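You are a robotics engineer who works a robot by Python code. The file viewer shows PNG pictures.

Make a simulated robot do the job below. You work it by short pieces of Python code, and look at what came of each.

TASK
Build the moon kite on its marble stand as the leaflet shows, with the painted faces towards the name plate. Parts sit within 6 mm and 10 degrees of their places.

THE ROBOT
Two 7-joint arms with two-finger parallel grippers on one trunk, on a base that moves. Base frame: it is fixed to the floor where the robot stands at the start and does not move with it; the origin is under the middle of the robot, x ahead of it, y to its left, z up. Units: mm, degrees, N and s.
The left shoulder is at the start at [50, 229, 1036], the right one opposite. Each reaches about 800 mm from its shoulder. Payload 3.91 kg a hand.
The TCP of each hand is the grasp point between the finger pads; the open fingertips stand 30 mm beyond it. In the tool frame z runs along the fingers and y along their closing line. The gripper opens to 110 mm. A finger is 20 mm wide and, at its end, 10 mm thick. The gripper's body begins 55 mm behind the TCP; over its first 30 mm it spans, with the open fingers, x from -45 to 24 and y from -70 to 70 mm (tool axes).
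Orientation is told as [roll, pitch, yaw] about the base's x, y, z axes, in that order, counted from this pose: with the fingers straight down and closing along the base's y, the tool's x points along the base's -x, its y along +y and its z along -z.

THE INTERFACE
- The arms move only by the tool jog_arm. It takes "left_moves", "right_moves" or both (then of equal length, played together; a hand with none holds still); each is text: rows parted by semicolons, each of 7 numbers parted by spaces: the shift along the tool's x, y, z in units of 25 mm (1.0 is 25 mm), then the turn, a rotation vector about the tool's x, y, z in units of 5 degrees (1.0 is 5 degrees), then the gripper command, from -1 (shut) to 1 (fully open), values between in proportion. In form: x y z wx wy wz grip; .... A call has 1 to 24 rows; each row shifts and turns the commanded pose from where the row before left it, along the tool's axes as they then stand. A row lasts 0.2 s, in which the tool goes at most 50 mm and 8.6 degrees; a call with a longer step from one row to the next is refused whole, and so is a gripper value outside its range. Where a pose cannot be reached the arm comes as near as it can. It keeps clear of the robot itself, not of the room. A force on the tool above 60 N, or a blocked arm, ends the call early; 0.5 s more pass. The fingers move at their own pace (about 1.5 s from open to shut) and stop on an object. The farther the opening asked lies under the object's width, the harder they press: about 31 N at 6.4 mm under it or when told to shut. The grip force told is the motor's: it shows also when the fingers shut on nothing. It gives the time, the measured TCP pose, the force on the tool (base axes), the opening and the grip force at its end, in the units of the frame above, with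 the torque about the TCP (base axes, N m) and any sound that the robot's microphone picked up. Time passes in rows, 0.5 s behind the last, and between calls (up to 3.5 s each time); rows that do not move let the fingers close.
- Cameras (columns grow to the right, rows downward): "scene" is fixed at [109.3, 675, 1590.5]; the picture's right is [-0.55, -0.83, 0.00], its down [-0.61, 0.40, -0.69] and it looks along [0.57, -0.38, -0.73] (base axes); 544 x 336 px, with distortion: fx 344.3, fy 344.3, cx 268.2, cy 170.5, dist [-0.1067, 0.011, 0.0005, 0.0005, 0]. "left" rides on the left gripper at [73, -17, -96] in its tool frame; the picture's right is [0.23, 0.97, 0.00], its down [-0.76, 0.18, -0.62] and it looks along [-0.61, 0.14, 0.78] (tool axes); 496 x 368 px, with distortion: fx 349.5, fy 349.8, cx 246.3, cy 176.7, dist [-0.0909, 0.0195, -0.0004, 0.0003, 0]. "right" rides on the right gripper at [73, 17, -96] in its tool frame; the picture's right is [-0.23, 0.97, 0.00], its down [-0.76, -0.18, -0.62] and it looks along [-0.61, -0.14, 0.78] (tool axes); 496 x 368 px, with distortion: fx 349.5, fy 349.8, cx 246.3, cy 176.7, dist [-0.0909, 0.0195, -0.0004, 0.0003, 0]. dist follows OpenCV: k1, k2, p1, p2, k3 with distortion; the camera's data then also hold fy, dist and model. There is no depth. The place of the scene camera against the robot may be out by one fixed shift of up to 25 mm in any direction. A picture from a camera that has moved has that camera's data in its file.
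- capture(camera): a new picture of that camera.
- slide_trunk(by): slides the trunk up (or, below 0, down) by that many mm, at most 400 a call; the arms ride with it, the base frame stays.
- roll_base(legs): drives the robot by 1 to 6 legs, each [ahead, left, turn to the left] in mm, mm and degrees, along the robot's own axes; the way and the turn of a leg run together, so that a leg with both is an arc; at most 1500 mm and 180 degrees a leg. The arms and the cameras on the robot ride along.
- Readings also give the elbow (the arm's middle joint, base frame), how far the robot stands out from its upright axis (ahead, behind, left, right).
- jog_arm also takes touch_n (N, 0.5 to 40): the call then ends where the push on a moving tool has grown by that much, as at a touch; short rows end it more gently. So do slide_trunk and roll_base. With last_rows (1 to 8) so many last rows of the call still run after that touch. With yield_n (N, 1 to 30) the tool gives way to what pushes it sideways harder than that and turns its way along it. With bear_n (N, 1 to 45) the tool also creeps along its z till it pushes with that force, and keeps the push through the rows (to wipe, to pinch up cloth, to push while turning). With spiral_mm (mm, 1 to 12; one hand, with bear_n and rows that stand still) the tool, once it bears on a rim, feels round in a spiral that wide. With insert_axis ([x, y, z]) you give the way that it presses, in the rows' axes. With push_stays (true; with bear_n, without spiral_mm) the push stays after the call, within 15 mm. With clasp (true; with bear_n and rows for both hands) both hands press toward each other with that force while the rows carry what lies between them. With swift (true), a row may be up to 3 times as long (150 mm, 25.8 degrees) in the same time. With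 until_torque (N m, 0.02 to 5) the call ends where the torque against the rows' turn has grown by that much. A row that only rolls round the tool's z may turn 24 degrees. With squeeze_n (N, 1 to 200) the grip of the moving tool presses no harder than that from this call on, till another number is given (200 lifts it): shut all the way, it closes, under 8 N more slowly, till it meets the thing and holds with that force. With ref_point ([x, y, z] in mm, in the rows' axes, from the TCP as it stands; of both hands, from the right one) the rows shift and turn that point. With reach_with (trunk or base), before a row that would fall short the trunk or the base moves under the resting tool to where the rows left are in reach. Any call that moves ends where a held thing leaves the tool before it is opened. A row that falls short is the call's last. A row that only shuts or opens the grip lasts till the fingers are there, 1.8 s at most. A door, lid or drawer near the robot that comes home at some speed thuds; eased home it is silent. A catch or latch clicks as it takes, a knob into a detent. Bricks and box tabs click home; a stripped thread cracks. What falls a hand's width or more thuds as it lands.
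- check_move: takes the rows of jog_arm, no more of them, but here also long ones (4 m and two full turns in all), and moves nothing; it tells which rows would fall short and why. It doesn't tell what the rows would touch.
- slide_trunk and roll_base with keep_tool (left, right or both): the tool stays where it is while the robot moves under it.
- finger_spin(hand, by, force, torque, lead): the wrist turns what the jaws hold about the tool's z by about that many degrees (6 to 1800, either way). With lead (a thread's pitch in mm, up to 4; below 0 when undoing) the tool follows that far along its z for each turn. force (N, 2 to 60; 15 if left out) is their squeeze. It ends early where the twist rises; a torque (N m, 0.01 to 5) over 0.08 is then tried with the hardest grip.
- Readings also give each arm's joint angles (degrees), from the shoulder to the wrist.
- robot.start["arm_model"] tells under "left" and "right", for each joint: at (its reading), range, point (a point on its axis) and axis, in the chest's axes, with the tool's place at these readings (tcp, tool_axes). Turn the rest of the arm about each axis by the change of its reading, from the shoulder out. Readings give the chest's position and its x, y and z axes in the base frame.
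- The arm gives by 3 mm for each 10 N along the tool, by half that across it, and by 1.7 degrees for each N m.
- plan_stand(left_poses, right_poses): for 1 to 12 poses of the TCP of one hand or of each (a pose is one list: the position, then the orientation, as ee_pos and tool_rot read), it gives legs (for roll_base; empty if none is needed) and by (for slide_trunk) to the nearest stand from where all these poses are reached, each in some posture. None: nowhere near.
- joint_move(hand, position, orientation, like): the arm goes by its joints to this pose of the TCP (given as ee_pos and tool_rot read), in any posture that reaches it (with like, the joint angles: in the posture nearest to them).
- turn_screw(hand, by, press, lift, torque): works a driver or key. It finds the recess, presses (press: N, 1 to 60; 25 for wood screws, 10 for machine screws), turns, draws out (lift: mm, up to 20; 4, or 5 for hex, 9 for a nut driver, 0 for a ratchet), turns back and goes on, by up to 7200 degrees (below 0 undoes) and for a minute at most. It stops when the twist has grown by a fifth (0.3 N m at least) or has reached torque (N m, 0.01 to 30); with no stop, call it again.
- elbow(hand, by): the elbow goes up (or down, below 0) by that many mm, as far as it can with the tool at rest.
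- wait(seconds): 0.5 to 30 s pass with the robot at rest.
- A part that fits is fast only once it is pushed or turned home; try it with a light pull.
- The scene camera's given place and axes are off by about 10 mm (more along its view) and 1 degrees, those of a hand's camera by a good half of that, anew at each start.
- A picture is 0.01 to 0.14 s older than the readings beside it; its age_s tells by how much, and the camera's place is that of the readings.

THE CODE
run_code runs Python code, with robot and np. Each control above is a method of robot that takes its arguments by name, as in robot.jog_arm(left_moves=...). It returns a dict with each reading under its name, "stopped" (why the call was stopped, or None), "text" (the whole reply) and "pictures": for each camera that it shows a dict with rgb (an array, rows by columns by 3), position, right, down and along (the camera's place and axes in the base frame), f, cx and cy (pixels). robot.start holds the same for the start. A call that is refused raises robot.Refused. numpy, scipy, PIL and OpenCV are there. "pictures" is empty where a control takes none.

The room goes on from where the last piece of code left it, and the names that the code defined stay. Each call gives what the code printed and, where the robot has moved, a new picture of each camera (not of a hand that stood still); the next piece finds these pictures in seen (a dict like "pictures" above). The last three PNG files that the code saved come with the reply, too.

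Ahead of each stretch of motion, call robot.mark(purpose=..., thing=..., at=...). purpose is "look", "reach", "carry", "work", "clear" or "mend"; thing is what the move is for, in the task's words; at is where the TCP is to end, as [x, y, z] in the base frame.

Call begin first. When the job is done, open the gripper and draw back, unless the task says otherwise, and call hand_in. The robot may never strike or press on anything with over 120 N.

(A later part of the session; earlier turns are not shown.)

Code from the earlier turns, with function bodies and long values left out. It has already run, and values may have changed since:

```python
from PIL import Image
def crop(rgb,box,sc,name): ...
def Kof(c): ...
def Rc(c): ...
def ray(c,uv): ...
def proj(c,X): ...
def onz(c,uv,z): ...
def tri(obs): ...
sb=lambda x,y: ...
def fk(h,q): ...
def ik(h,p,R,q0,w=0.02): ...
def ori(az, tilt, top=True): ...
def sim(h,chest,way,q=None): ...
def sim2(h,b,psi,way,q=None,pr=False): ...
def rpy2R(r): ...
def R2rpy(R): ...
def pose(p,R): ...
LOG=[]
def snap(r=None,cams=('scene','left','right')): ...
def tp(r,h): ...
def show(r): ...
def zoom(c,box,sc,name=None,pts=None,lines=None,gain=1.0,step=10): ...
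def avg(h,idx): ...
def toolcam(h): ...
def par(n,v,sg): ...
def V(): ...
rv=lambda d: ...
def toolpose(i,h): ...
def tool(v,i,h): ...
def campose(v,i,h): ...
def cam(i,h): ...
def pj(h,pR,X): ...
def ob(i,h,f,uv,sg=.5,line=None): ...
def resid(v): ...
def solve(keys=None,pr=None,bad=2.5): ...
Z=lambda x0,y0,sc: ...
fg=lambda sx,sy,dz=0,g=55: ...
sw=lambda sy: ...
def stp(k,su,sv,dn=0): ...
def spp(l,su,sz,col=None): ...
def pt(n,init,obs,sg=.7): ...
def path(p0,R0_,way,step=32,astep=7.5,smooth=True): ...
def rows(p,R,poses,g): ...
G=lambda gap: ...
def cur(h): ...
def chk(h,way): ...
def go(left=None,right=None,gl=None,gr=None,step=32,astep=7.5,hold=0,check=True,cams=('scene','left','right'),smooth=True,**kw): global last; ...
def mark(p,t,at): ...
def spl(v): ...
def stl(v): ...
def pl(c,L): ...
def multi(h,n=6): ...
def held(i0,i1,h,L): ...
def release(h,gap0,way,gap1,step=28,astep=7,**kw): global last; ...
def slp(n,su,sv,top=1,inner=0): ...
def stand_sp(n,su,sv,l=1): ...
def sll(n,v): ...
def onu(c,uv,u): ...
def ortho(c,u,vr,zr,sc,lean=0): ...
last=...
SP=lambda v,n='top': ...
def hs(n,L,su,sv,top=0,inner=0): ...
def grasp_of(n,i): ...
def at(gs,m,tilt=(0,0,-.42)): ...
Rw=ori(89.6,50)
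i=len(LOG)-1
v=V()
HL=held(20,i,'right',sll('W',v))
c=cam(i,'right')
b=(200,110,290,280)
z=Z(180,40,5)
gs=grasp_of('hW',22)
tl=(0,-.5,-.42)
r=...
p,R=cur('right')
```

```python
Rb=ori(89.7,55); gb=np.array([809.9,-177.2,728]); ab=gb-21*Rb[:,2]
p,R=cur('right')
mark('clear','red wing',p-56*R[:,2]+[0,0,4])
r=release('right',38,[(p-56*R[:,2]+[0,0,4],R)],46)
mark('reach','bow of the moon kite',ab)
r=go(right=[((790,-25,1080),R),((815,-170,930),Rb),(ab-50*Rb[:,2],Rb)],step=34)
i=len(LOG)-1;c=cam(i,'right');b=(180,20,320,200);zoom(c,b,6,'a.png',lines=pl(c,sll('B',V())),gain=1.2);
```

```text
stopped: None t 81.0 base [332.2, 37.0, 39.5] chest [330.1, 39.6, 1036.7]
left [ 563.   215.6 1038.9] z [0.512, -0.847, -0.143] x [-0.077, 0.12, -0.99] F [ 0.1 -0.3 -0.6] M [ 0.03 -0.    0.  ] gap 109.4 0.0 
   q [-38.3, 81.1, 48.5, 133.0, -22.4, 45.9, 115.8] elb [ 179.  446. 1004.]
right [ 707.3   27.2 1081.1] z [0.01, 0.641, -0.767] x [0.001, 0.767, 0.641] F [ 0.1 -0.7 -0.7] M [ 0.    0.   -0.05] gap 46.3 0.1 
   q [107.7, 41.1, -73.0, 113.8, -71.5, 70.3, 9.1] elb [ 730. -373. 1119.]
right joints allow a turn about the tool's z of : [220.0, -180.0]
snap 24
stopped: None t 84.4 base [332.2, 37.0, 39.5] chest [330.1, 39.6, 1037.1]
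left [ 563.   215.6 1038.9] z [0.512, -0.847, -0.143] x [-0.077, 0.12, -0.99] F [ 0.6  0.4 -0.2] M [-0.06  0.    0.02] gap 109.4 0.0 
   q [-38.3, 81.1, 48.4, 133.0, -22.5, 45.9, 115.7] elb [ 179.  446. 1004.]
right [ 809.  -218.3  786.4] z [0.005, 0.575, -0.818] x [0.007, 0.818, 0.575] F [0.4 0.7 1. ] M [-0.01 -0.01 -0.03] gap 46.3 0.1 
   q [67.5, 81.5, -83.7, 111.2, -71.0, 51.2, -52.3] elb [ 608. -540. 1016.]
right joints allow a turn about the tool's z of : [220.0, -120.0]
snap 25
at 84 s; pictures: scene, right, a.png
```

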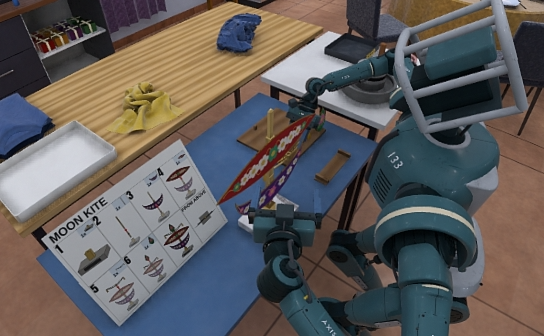

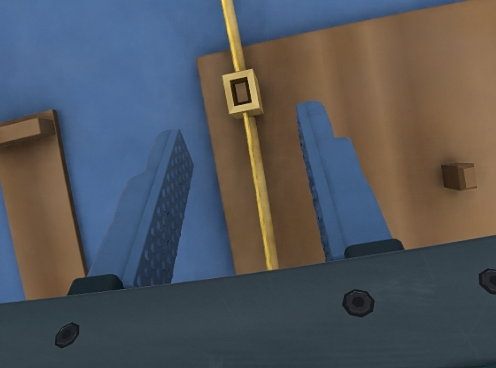

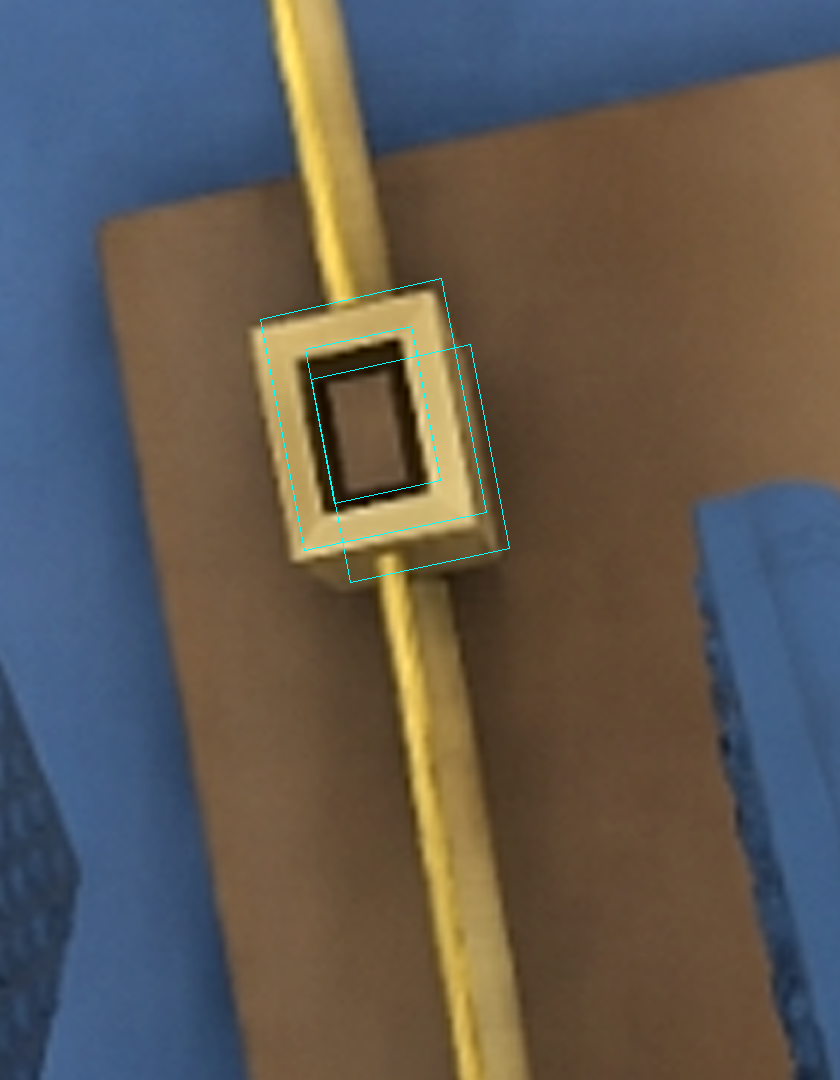

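```python
gb=np.array([809.3,-177.7,728.7]); ab=gb-21*Rb[:,2]
r=go(right=[(ab,Rb)],step=18)
if r and not r['stopped'] and np.linalg.norm(r['right_force'])<3:
    r=go(right=[],gr=-1,hold=1)
b=(180,40,320,270);Image.fromarray(np.hstack([zoom(cam(i,'right'),b,5,lines=pl(cam(i,'right'),sll('B',V()))) for i in(26,27)])).save('a.png')
```

```text
stopped: None t 85.6 base [332.2, 37.0, 39.5] chest [328.9, 39.2, 1038.6]
left [ 563.   215.5 1038.9] z [0.511, -0.848, -0.143] x [-0.077, 0.12, -0.99] F [0.2 0.6 0.3] M [ 0.03 -0.    0.04] gap 109.4 0.0 
   q [-38.3, 81.1, 48.4, 133.1, -22.5, 45.9, 115.6] elb [ 181.  446. 1003.]
right [ 808.6 -189.4  746.6] z [0.007, 0.575, -0.818] x [0.007, 0.818, 0.575] F [ 0.4 -0.1 -0.5] M [ 0.02 -0.02 -0.02] gap 46.3 0.2 
   q [67.1, 75.5, -89.5, 109.0, -75.5, 44.8, -49.5] elb [ 629. -522. 1002.]
right joints allow a turn about the tool's z of : [220.0, -120.0]
snap 26
stopped: None t 86.5 base [332.2, 37.0, 39.5] chest [328.9, 39.2, 1038.6]
left [ 563.   215.5 1039. ] z [0.514, -0.846, -0.144] x [-0.078, 0.121, -0.99] F [-0.7  0.4  0.8] M [-0.01  0.01 -0.01] gap 109.4 0.1 
   q [-38.3, 81.1, 48.4, 133.1, -22.5, 45.9, 115.6] elb [ 181.  446. 1003.]
right [ 808.7 -189.4  746.3] z [0.0, 0.572, -0.82] x [0.01, 0.82, 0.572] F [-0.1 -0.4  1.3] M [ 0.   -0.05 -0.01] gap 14.2 30.7 
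   q [67.3, 75.3, -89.4, 108.8, -75.5, 45.4, -49.1] elb [ 630. -521. 1002.]
left_mean force : [-0.13, 0.01, -0.02]
right_mean force : [0.15, -0.18, 0.3]
right joints allow a turn about the tool's z of : [220.0, -120.0]
snap 27
at 87 s; pictures: scene, right, a.png
```

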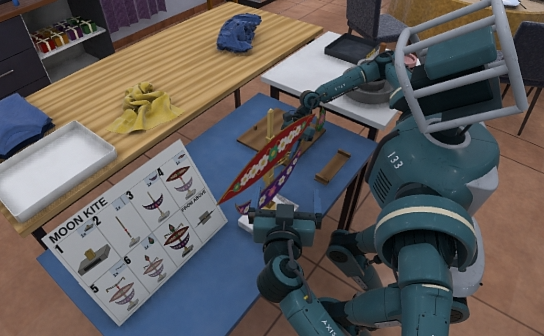

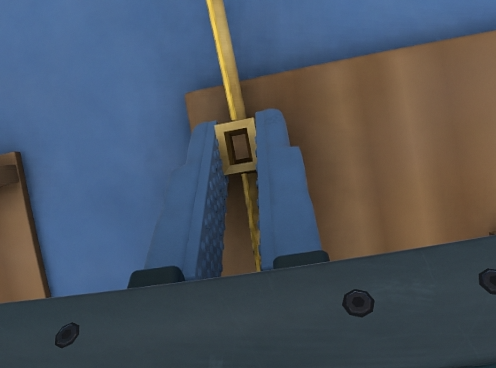

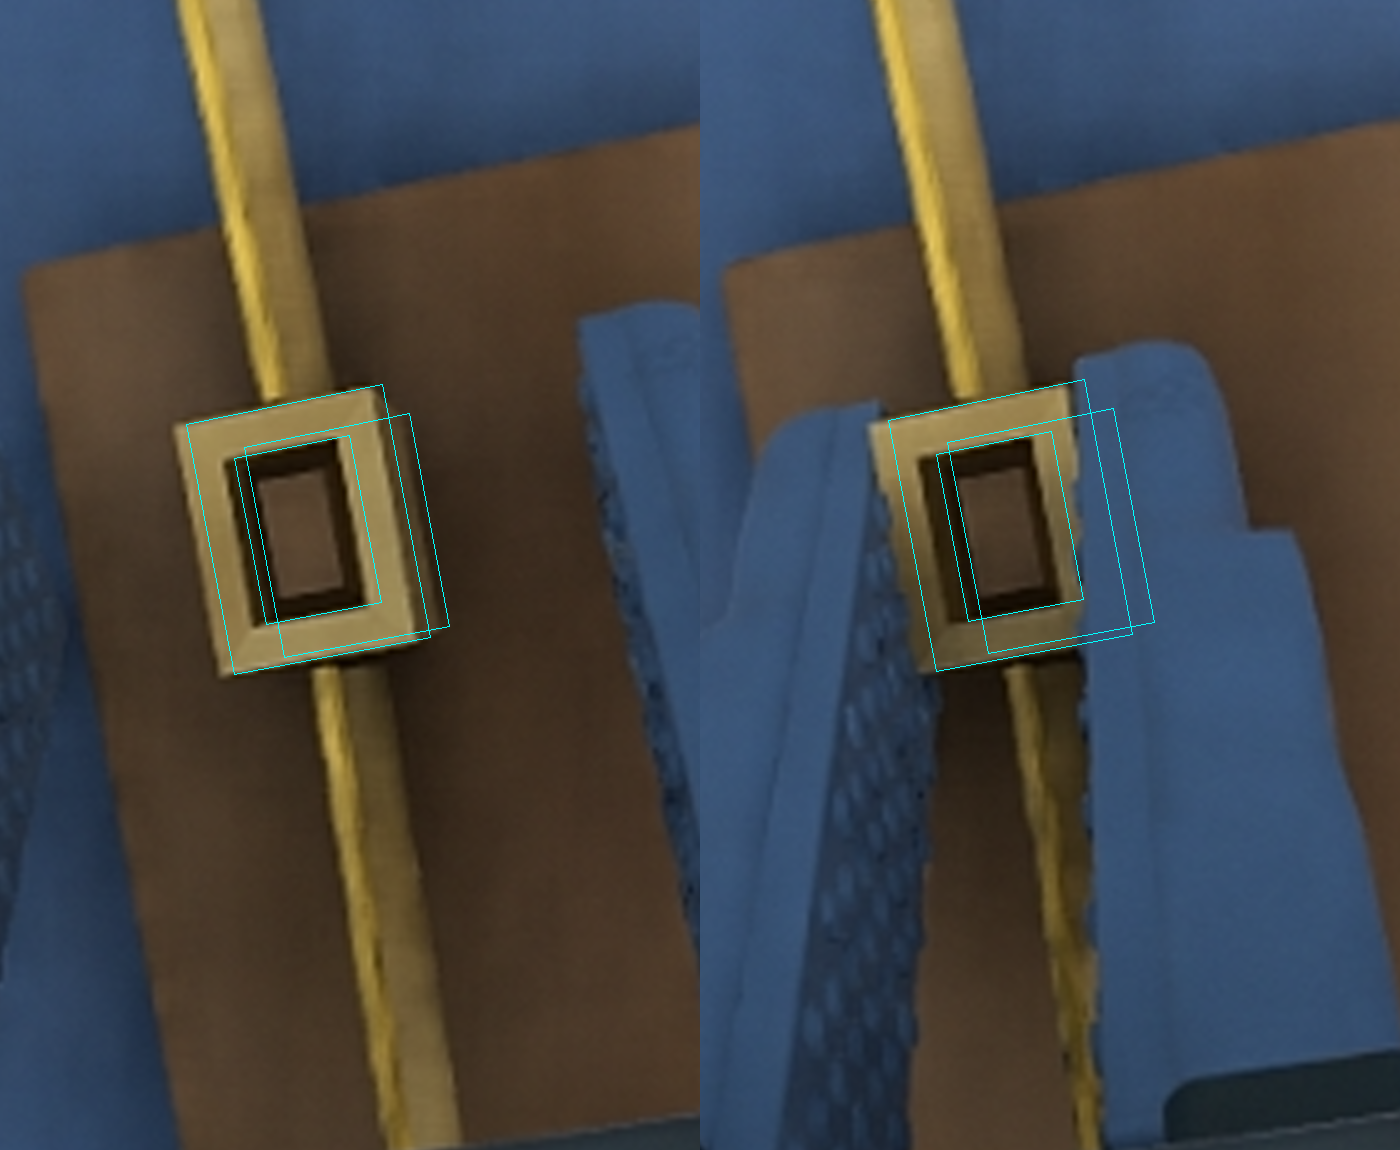

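```python
p,R=cur('right');print(p)
Rb=ori(89.6,55)
mark('carry','bow onto the spine',(708,61,1072))
r=go(right=[(p+[0,0,36],R)],step=12,cams=('right',))
if r and not r['stopped'] and r['right_finger_gap']>12:
    r=go(right=[((825,-130,950),Rb),((800,20,1150),Rb),((760,55,1171),Rb),((707.5,62.5,1166),Rb)],step=32)
i=len(LOG)-1
for h in('right','left','scene'): LOG[i][h]['rgb']=multi(h)
v=V();HL=held(27,i,'right',sll('B',v));print(HL[0][:4].mean(0),HL[1][:4].mean(0),toolpose(i,'right')[0])
c=cam(i,'left');b=(225,100,315,220);Image.fromarray(np.hstack([zoom(c,b,8),zoom(c,b,8,lines=pl(c,HL+SP(v)))])).save('a.png')
c=cam(i,'scene');b=(245,65,295,130);Image.fromarray(np.hstack([zoom(c,b,12),zoom(c,b,12,lines=pl(c,HL+SP(v)))])).save('b.png')
c=cam(i,'right');b=(200,100,290,200);Image.fromarray(np.hstack([zoom(c,b,8),zoom(c,b,8,lines=pl(c,HL+SP(v)))])).save('c.png')
```

```text
[ 808.72 -189.63  746.71]
stopped: None t 87.8 base [332.2, 37.0, 39.5] chest [328.9, 39.2, 1038.6]
left [ 563.1  215.5 1038.9] z [0.514, -0.846, -0.144] x [-0.078, 0.121, -0.99] F [ 0.2  0.6 -0.5] M [ 0.03  0.01 -0.02] gap 109.4 0.1 
   q [-38.3, 81.1, 48.4, 133.1, -22.5, 45.9, 115.6] elb [ 181.  446. 1003.]
right [ 810.3 -189.   783.3] z [0.0, 0.572, -0.82] x [0.01, 0.82, 0.572] F [ 0.8 -0.3  0. ] M [-0.02 -0.02  0.  ] gap 14.2 31.0 
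   q [70.3, 77.2, -86.6, 111.5, -74.6, 50.2, -46.4] elb [ 627. -525. 1011.]
right joints allow a turn about the tool's z of : [220.0, -120.0]
snap 28
stopped: None t 91.9 base [332.2, 37.0, 39.5] chest [327.7, 40.5, 1038.0]
left [ 563.1  215.5 1039. ] z [0.51, -0.849, -0.143] x [-0.077, 0.12, -0.99] F [0.4 0.4 0.7] M [0.01 0.02 0.  ] gap 109.4 0.0 
   q [-38.2, 81.2, 48.6, 133.0, -22.4, 45.9, 115.8] elb [ 180.  447. 1007.]
right [ 704.5   62.9 1163.8] z [0.004, 0.575, -0.818] x [0.003, 0.818, 0.575] F [-0.1  0.4 -0.7] M [-0.01 -0.02 -0.01] gap 14.2 30.9 
   q [118.2, 27.7, -72.1, 94.4, -64.3, 81.8, 7.3] elb [ 722. -309. 1176.]
right joints allow a turn about the tool's z of : [210.0, -180.0]
snap 29
[ 706.35   74.99 1128.76] [ 706.2    74.87 1153.31] [ 704.77   62.42 1164.06]
at 92 s; pictures: scene, right, a.png, b.png, c.png
```

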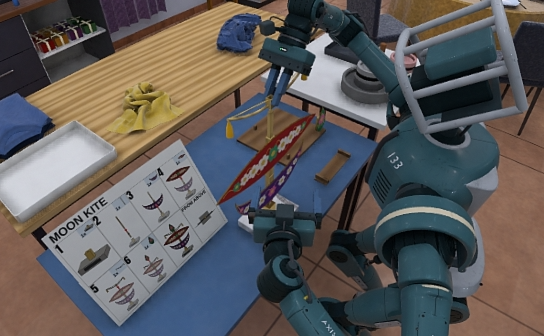

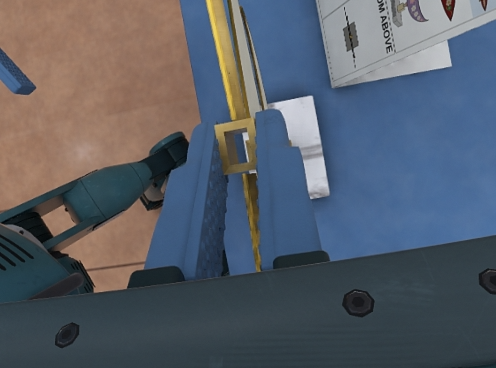

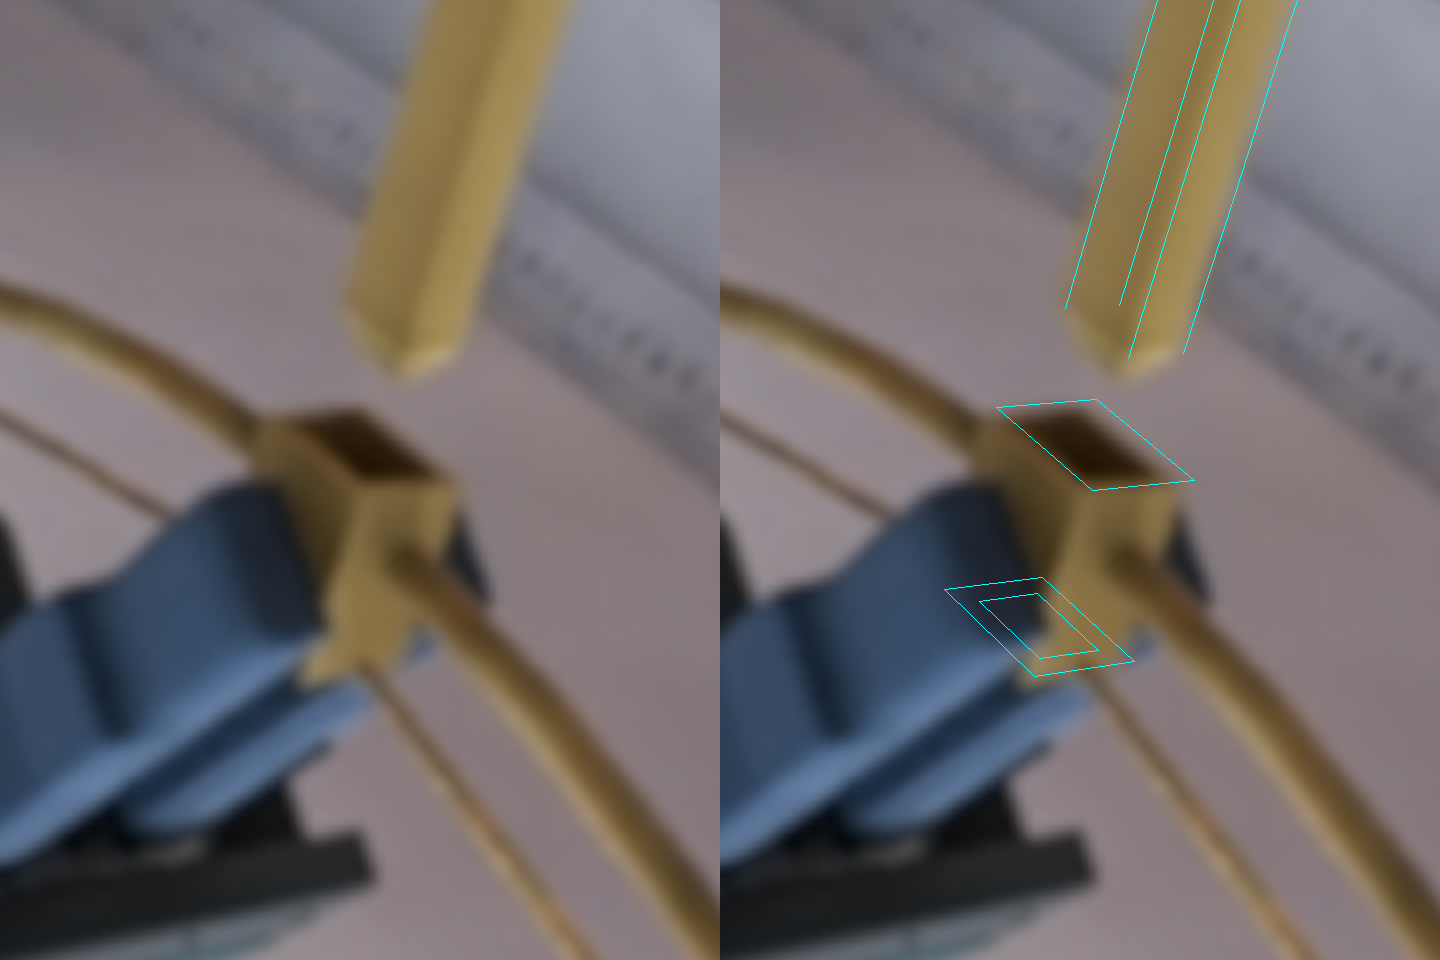

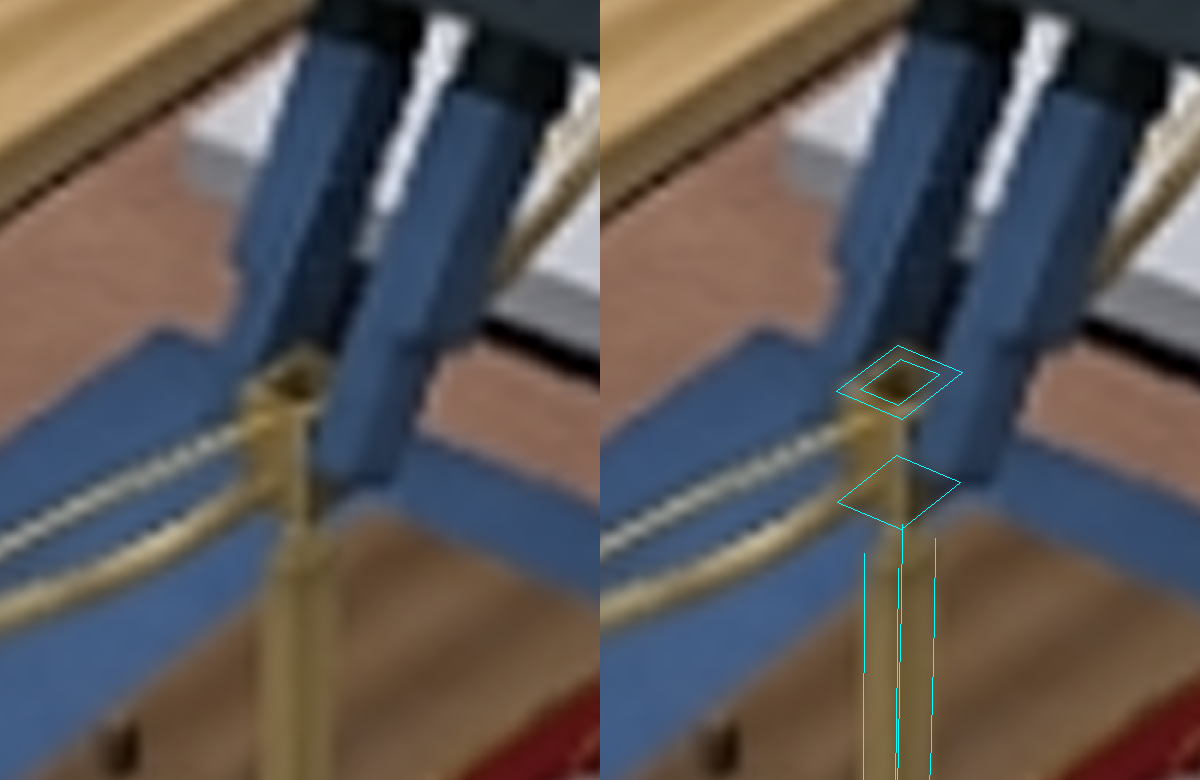

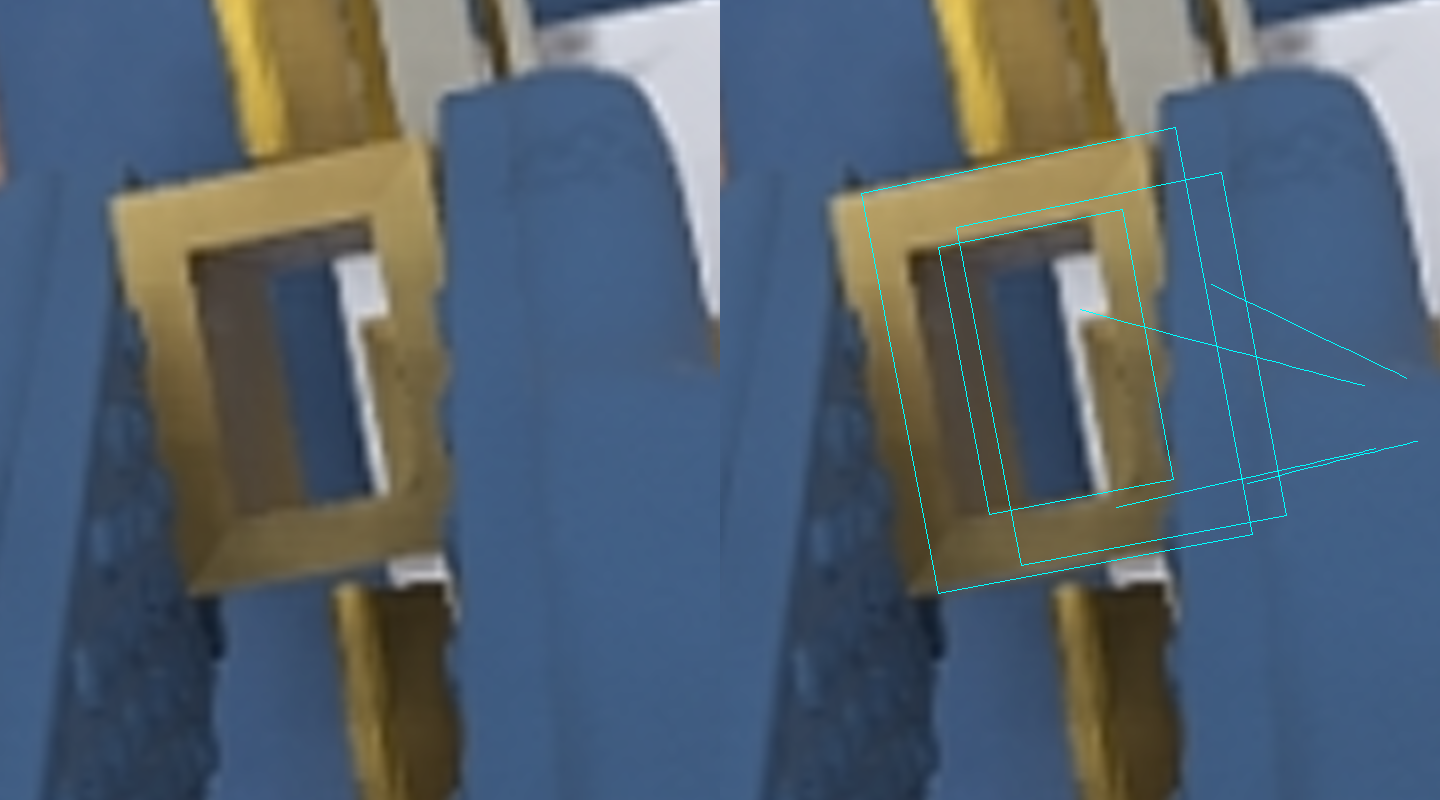

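```python
par('hB',[704.7,74.8,1129,.2,0,-.3],np.array([5,5,5,.4,.4,.4]))
gs=grasp_of('hB',29);tl=(0,-.7,-.42)
r=go(right=[at(gs,(707.2,73,1125),tl),at(gs,(707.6,73,1105),tl),at(gs,(709,73.2,1028),tl)],step=4.5,smooth=False,touch_n=3.5)
p,R=cur('right');print('mouth',p-R@gs[1].T@gs[0])
Image.fromarray(LOG[-1]['left']['rgb']).save('a.png')
Image.fromarray(np.hstack([zoom(cam(1,'right'),(160,200,240,290),9),zoom(cam(22,'scene'),(305,98,335,138),20.25)])).save('b.png')
Image.fromarray(np.hstack([ortho(cam(1,'right'),799,(-440,-330),(690,830),6),ortho(cam(22,'scene'),799,(-440,-330),(690,830),6)])).save('c.png')
```

```text
stopped: stopped in row 23 (right hand): the force on the tool changed by as much as was asked; the commanded pose now lies on the row's line, as far along as the tool got t 97.0 base [332.2, 37.0, 39.5] chest [327.6, 40.4, 1037.9]
left [ 562.9  215.5 1038.9] z [0.514, -0.846, -0.141] x [-0.077, 0.118, -0.99] F [ 0.5 -0.6  0.5] M [ 0.01 -0.01 -0.05] gap 109.4 0.1 
   q [-38.3, 81.1, 48.6, 133.0, -22.4, 45.9, 115.8] elb [ 180.  447. 1007.]
right [ 707.6   61.5 1073.1] z [0.02, 0.571, -0.821] x [-0.006, 0.821, 0.571] F [-0.3  0.   0.7] M [ 0.01  0.02 -0.02] gap 14.2 30.5 
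   q [109.7, 32.7, -76.4, 107.7, -73.1, 73.1, 10.4] elb [ 738. -330. 1132.]
right joints allow a turn about the tool's z of : [220.0, -180.0]
stopped in row 23 (right hand) : the force on the tool changed by as much as was asked; the commanded pose now lies on the row's line, as far along as the tool got
snap 30
mouth [ 708.34   73.37 1037.87]
at 97 s; pictures: scene, right, a.png, b.png, c.png
```

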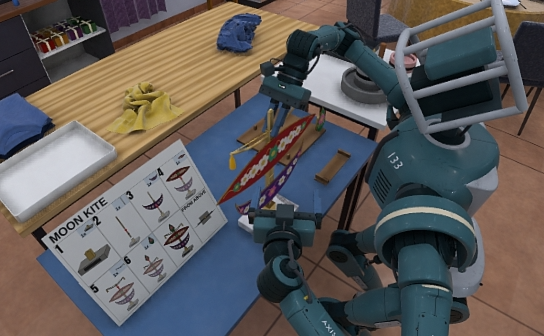

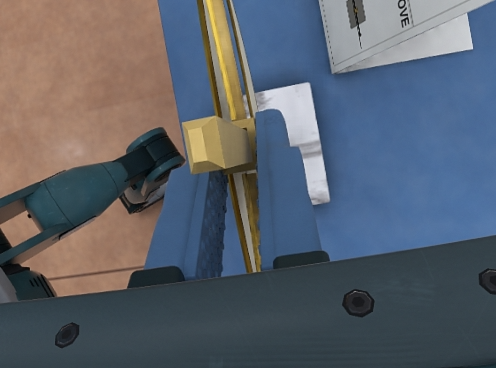

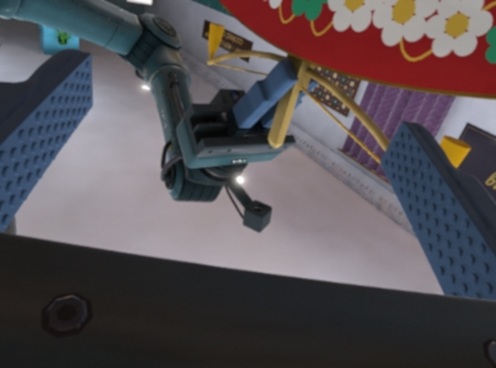

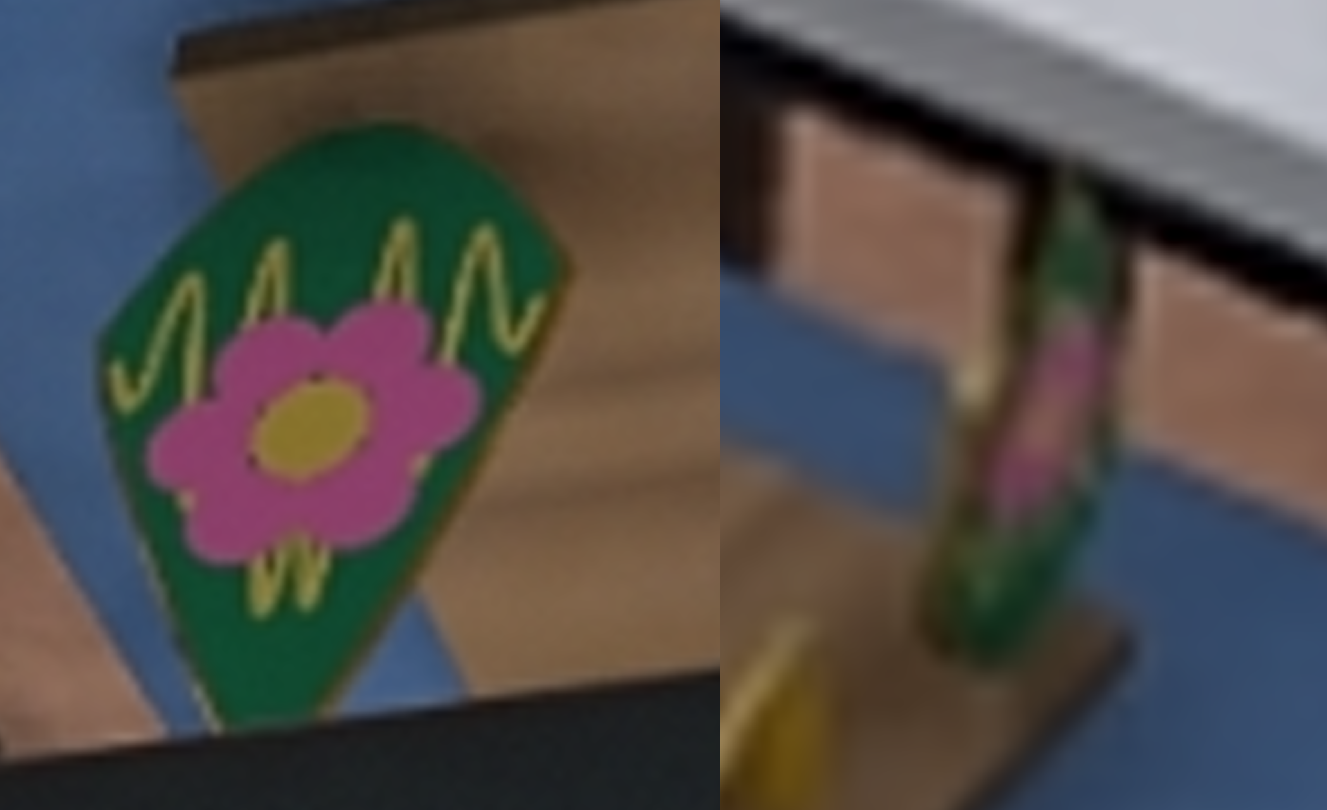

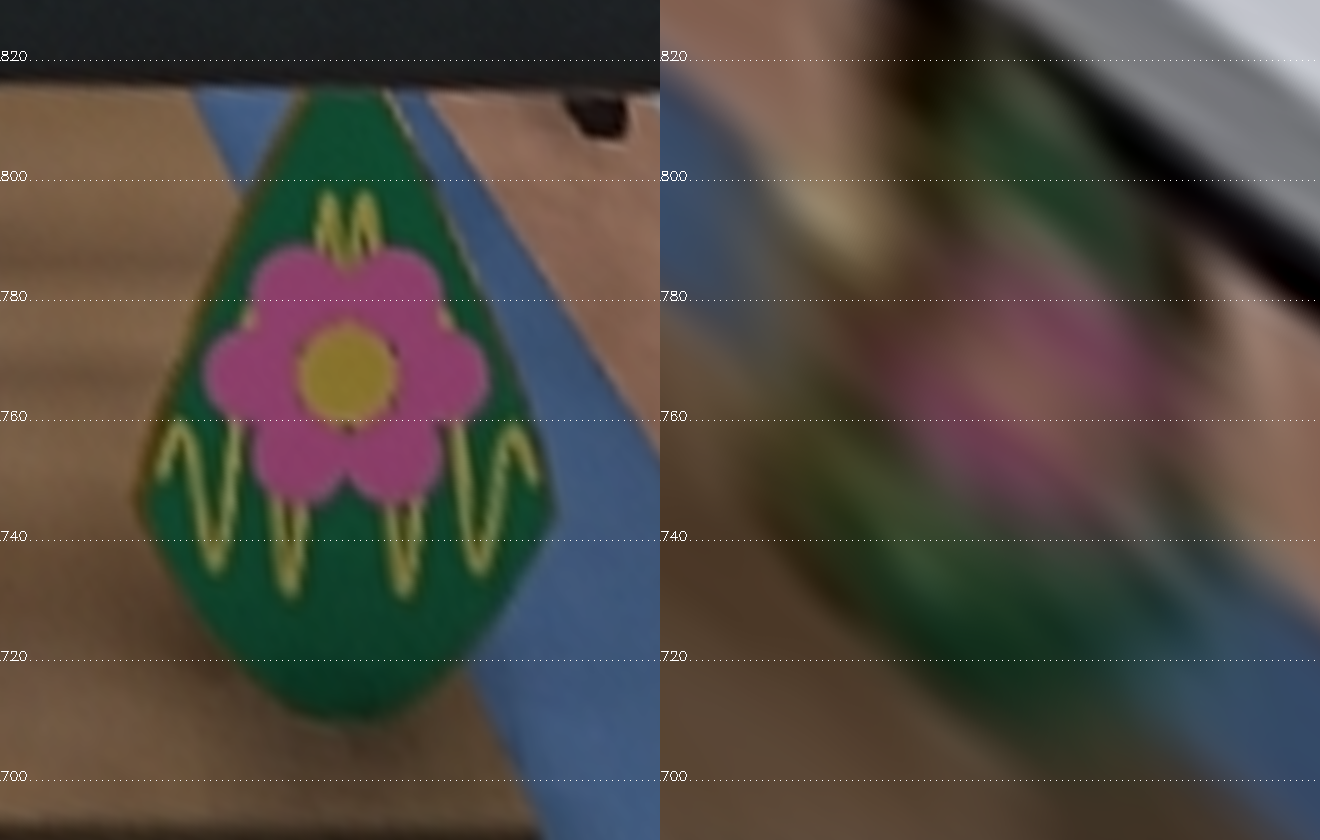

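```python
print(tri([(cam(1,'right'),(22,100)),(cam(0,'scene'),(310+523/7,20+741/7))]))
zt=tri([(cam(1,'right'),(22,100)),(cam(0,'scene'),(310+523/7,20+741/7))])[0][2]
c=cam(0,'scene');z=Z(310,20,7)
print('bowl foot near',onz(c,z(400,585),zt))
for dz in(50,60,70): print(dz,'bowl rim',onz(c,z(410,515),zt+dz),onz(c,z(222,420),zt+dz),onz(c,z(610,440),zt+dz))
for dz in(110,130,150): print(dz,'stone top',onz(c,z(432,325),zt+dz),onz(c,z(425,378),zt+dz))
Rh=ori(89.6,62); gh=np.array([807,-387.5,768]); ah=gh-19*Rh[:,2]
p,R=cur('right')
WH=[((790,-25,1125),R),((820,-330,960),Rh),(ah-50*Rh[:,2]+[0,8,10],Rh)]
print(sim2('right',(324,-74,1037),19.8,[('w',)+w for w in WH]+[('g',ah,Rh)],q=np.array(last['right_joint angles']),pr=True))
```

```text
(array([ 565. , -440.6,  808.9]), [0.6, 0.6])
bowl foot near [ 677.2  -532.23  808.9 ]
50 bowl rim [ 678.03 -524.34  858.9 ] [ 806.32 -550.13  858.9 ] [ 617.48 -668.26  858.9 ]
60 bowl rim [ 673.17 -508.85  868.9 ] [ 799.69 -534.29  868.9 ] [ 613.46 -650.78  868.9 ]
70 bowl rim [ 668.31 -493.36  878.9 ] [ 793.05 -518.44  878.9 ] [ 609.44 -633.3   878.9 ]
110 stone top [ 719.14 -618.64  918.9 ] [ 698.29 -561.64  918.9 ]
130 stone top [ 707.3  -582.01  938.9 ] [ 687.08 -526.73  938.9 ]
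150 stone top [ 695.46 -545.38  958.9 ] [ 675.87 -491.82  958.9 ]
w [112.  43. -74.  96. -64.  84.  -9.] err 0.0 elbow [ 722. -386. 1131.]
w [100.  91. -83. 104. -63.  90. -53.] err 0.0 elbow [ 568. -559. 1042.]
w [ 90. 101. -95.  99. -64.  77. -76.] err 0.0 elbow [ 516. -576. 1035.]
g [  84.   98. -100.   99.  -63.   66.  -78.] err 0.0 elbow [ 531. -572. 1036.]
w:30/j6 w:25/j6 w:38/j6 g:44/j4
at 97 s; pictures: none, as the robot has not moved
```

```python
Image.fromarray(np.hstack([zoom(cam(1,'right'),(0,85,160,300),4),zoom(cam(22,'scene'),(330,50,416,136),10)])).save('a.png')
```

```text
at 97 s; pictures: a.png
```

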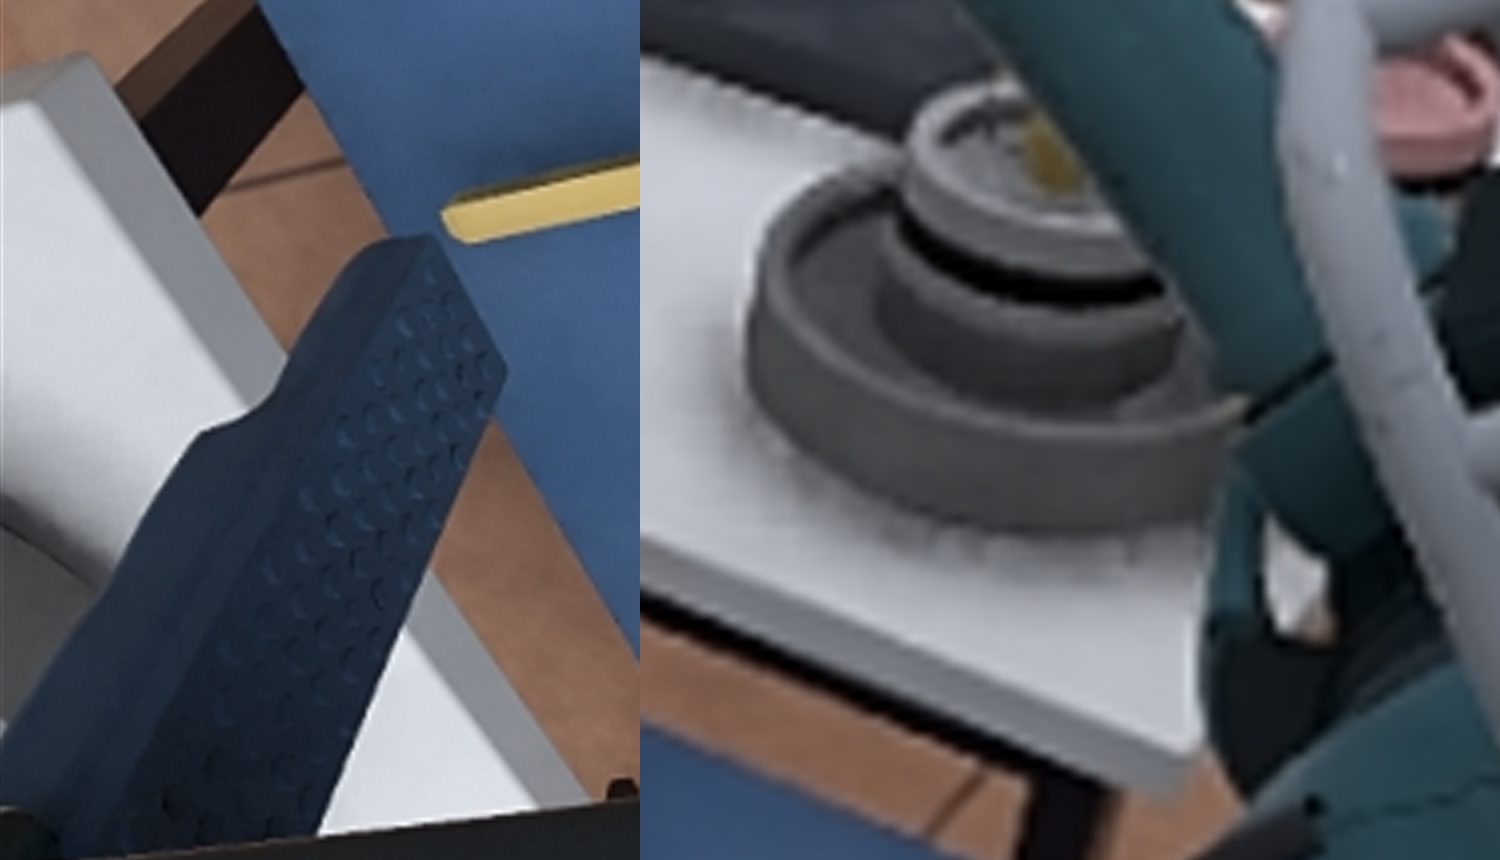

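```python
X,e=tri([(cam(1,'right'),(35/4,85+102/4)),(cam(0,'scene'),(330+550/10,50+757/10))]);print(X,e);zt=X[2]
print('edge',onz(cam(1,'right'),(535/4,85+808/4),zt),onz(c,(330,103.5),zt))
f=onz(c,z(400,585),zt);print('bowl foot near',f)
for dz in(50,60,70): print(dz,'bowl rim',onz(c,z(410,515),zt+dz),onz(c,z(222,420),zt+dz),onz(c,z(610,440),zt+dz),onz(c,z(416,420),zt+dz))
for dz in(110,130,150): print(dz,'stone top',onz(c,z(432,325),zt+dz),onz(c,z(425,378),zt+dz))
```

```text
[ 576.  -481.2  780.4] [1.9, 1.9]
edge [ 841.88 -486.02  780.4 ] [ 812.33 -482.9   780.4 ]
bowl foot near [ 690.12 -573.82  780.4 ]
50 bowl rim [ 691.88 -568.49  830.4 ] [ 825.23 -595.3   830.4 ] [ 628.95 -718.08  830.4 ] [ 731.89 -666.6   830.4 ]
60 bowl rim [ 687.02 -553.    840.4 ] [ 818.59 -579.45  840.4 ] [ 624.93 -700.6   840.4 ] [ 726.5  -649.81  840.4 ]
70 bowl rim [ 682.16 -537.51  850.4 ] [ 811.96 -563.6   850.4 ] [ 620.9  -683.12  850.4 ] [ 721.1  -633.01  850.4 ]
110 stone top [ 736.01 -670.84  890.4 ] [ 714.26 -611.38  890.4 ]
130 stone top [ 724.17 -634.21  910.4 ] [ 703.05 -576.47  910.4 ]
150 stone top [ 712.33 -597.58  930.4 ] [ 691.84 -541.56  930.4 ]
at 97 s; pictures: none, as the robot has not moved
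```

```python
p,R=cur('right')
mark('clear','bow',p-56*R[:,2]+[0,0,4])
r=release('right',36,[(p-56*R[:,2]+[1,0,4],R)],52)
mark('reach','green head of the moon kite',ah)
r=go(right=[((790,-25,1125),R),((815,-320,950),Rh),(ah-45*Rh[:,2]+[0,5,8],Rh)],step=34)
i=len(LOG)-1;c=cam(i,'right');print(i);zoom(c,(170,20,310,180),7,'a.png',gain=1.2);
```

```text
stopped: None t 98.9 base [332.2, 37.0, 39.5] chest [327.7, 40.5, 1038.0]
left [ 563.1  215.5 1038.9] z [0.512, -0.847, -0.143] x [-0.077, 0.12, -0.99] F [0.3 0.3 0. ] M [ 0.01 -0.01 -0.01] gap 109.4 0.0 
   q [-38.2, 81.1, 48.5, 133.0, -22.4, 45.9, 115.8] elb [ 180.  447. 1007.]
right [ 708.5   28.9 1123.6] z [0.02, 0.569, -0.822] x [-0.004, 0.822, 0.569] F [-0.2 -0.   0.2] M [-0.02  0.02 -0.02] gap 52.1 0.0 
   q [113.7, 35.7, -71.9, 105.1, -66.8, 79.8, 7.8] elb [ 727. -350. 1150.]
right joints allow a turn about the tool's z of : [210.0, -180.0]
snap 31
stopped: None t 103.2 base [332.2, 37.0, 39.5] chest [327.7, 40.5, 1038.1]
left [ 563.   215.5 1038.9] z [0.511, -0.848, -0.143] x [-0.077, 0.12, -0.99] F [-0.2 -0.6  0.5] M [-0.02 -0.    0.02] gap 109.4 0.0 
   q [-38.3, 81.1, 48.5, 133.0, -22.4, 45.9, 115.8] elb [ 180.  447. 1007.]
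right [ 804.9 -412.6  831.8] z [0.003, 0.473, -0.881] x [0.009, 0.881, 0.473] F [-0.2 -0.8  0.2] M [0.01 0.03 0.  ] gap 52.1 0.1 
   q [83.0, 100.5, -91.1, 99.1, -62.4, 74.2, -77.1] elb [ 515. -574. 1043.]
right joints allow a turn about the tool's z of : [250.0, -90.0]
snap 32
32
at 103 s; pictures: scene, right, a.png
```

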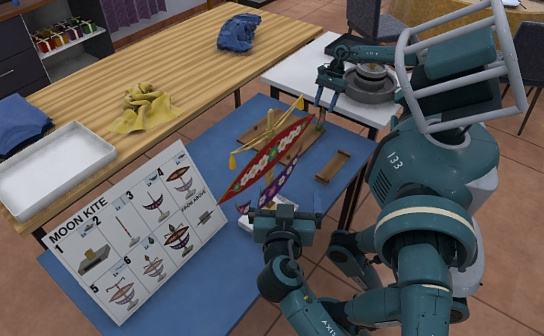

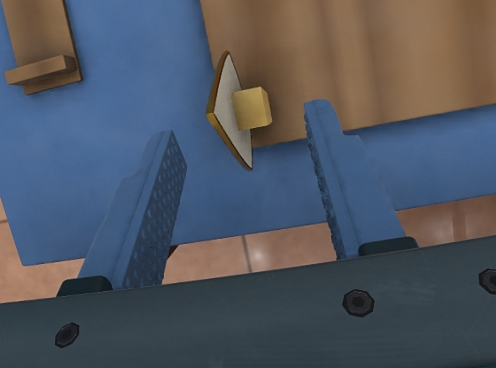

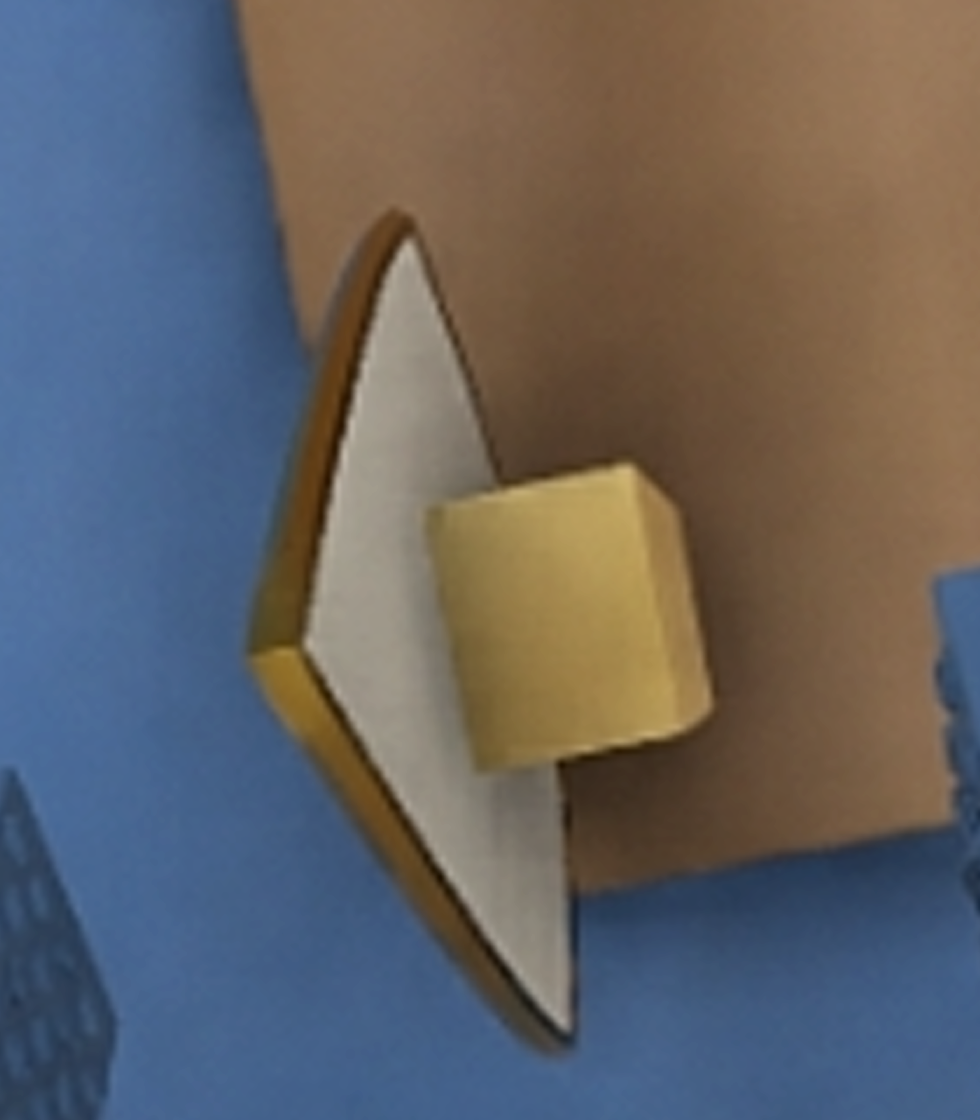

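```python
par('H',[808.5,-387.5,70,0,0,-.4],np.array([20,20,20,.5,.5,2]))
z=Z(170,20,7)
for a,p in [((-1,1),(425,508)),((1,1),(631,461)),((1,-1),(681,731)),((-1,-1),(477,774)),((1,1,0),(677,506)),((1,-1,0),(715,705))]: ob(32,'right',slp('H',*a),z(*p),.4)
ob(22,'scene',slp('H',1,1),(305+(948-720)/20.25,98+395/20.25),.6)
solve(keys=['H','n32right'],pr=['H'])
print('tip',onu(cam(32,'right'),z(300,648),V()['H'][0]-7.5))
```

```text
H [ 807.32 -387.36   61.7     0.16   -0.1    -0.44] +- [0.54 0.55 1.33 0.2  0.22 0.44]
rms 0.54
  bad 138 9 right [391.17 143.67] [-0.18 -1.05]
tip [ 799.82 -387.77  826.57]
at 103 s; pictures: none, as the robot has not moved
```

```python
gh=np.array([805.8,-387.4,760]); ah=gh-19*Rh[:,2]
mark('reach','green head of the moon kite',ah)
r=go(right=[(ah,Rh)],step=18)
if r and not r['stopped'] and np.linalg.norm(r['right_force'])<3:
    r=go(right=[],gr=-1,hold=1)
b=(160,40,320,270);Image.fromarray(np.hstack([zoom(cam(i,'right'),b,4.5,lines=pl(cam(i,'right'),sll('H',V()))) for i in(33,34)])).save('a.png')
```

```text
stopped: None t 104.7 base [332.2, 37.0, 39.5] chest [327.7, 40.5, 1038.1]
left [ 563.   215.6 1038.9] z [0.512, -0.847, -0.143] x [-0.077, 0.12, -0.99] F [ 0.4  0.4 -0.4] M [0.04 0.02 0.01] gap 109.4 0.0 
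   q [-38.3, 81.1, 48.5, 133.0, -22.4, 45.9, 115.8] elb [ 180.  447. 1007.]
right [ 805.3 -394.9  776.3] z [0.004, 0.469, -0.883] x [0.008, 0.883, 0.469] F [ 0.2 -0.1  0.4] M [ 0.01 -0.   -0.01] gap 52.1 0.0 
   q [78.0, 97.2, -96.5, 99.3, -62.4, 63.5, -79.0] elb [ 531. -569. 1038.]
right joints allow a turn about the tool's z of : [250.0, -90.0]
snap 33
stopped: None t 105.9 base [332.2, 37.0, 39.5] chest [327.7, 40.5, 1038.1]
left [ 563.1  215.5 1038.9] z [0.512, -0.847, -0.143] x [-0.077, 0.12, -0.99] F [ 0.6  0.6 -0.2] M [0.   0.01 0.01] gap 109.4 0.1 
   q [-38.3, 81.1, 48.5, 133.0, -22.4, 45.9, 115.8] elb [ 180.  447. 1007.]
right [ 805.5 -394.9  776.3] z [0.004, 0.469, -0.883] x [0.008, 0.883, 0.469] F [ 0.7 -0.  -0.1] M [-0.03 -0.02 -0.03] gap 17.6 31.3 
   q [78.0, 97.2, -96.4, 99.3, -62.4, 63.5, -79.0] elb [ 531. -569. 1038.]
left_mean force : [-0.26, 0.26, -0.06]
right_mean force : [0.2, 0.22, -0.01]
right joints allow a turn about the tool's z of : [250.0, -90.0]
snap 34
at 106 s; pictures: scene, right, a.png
```

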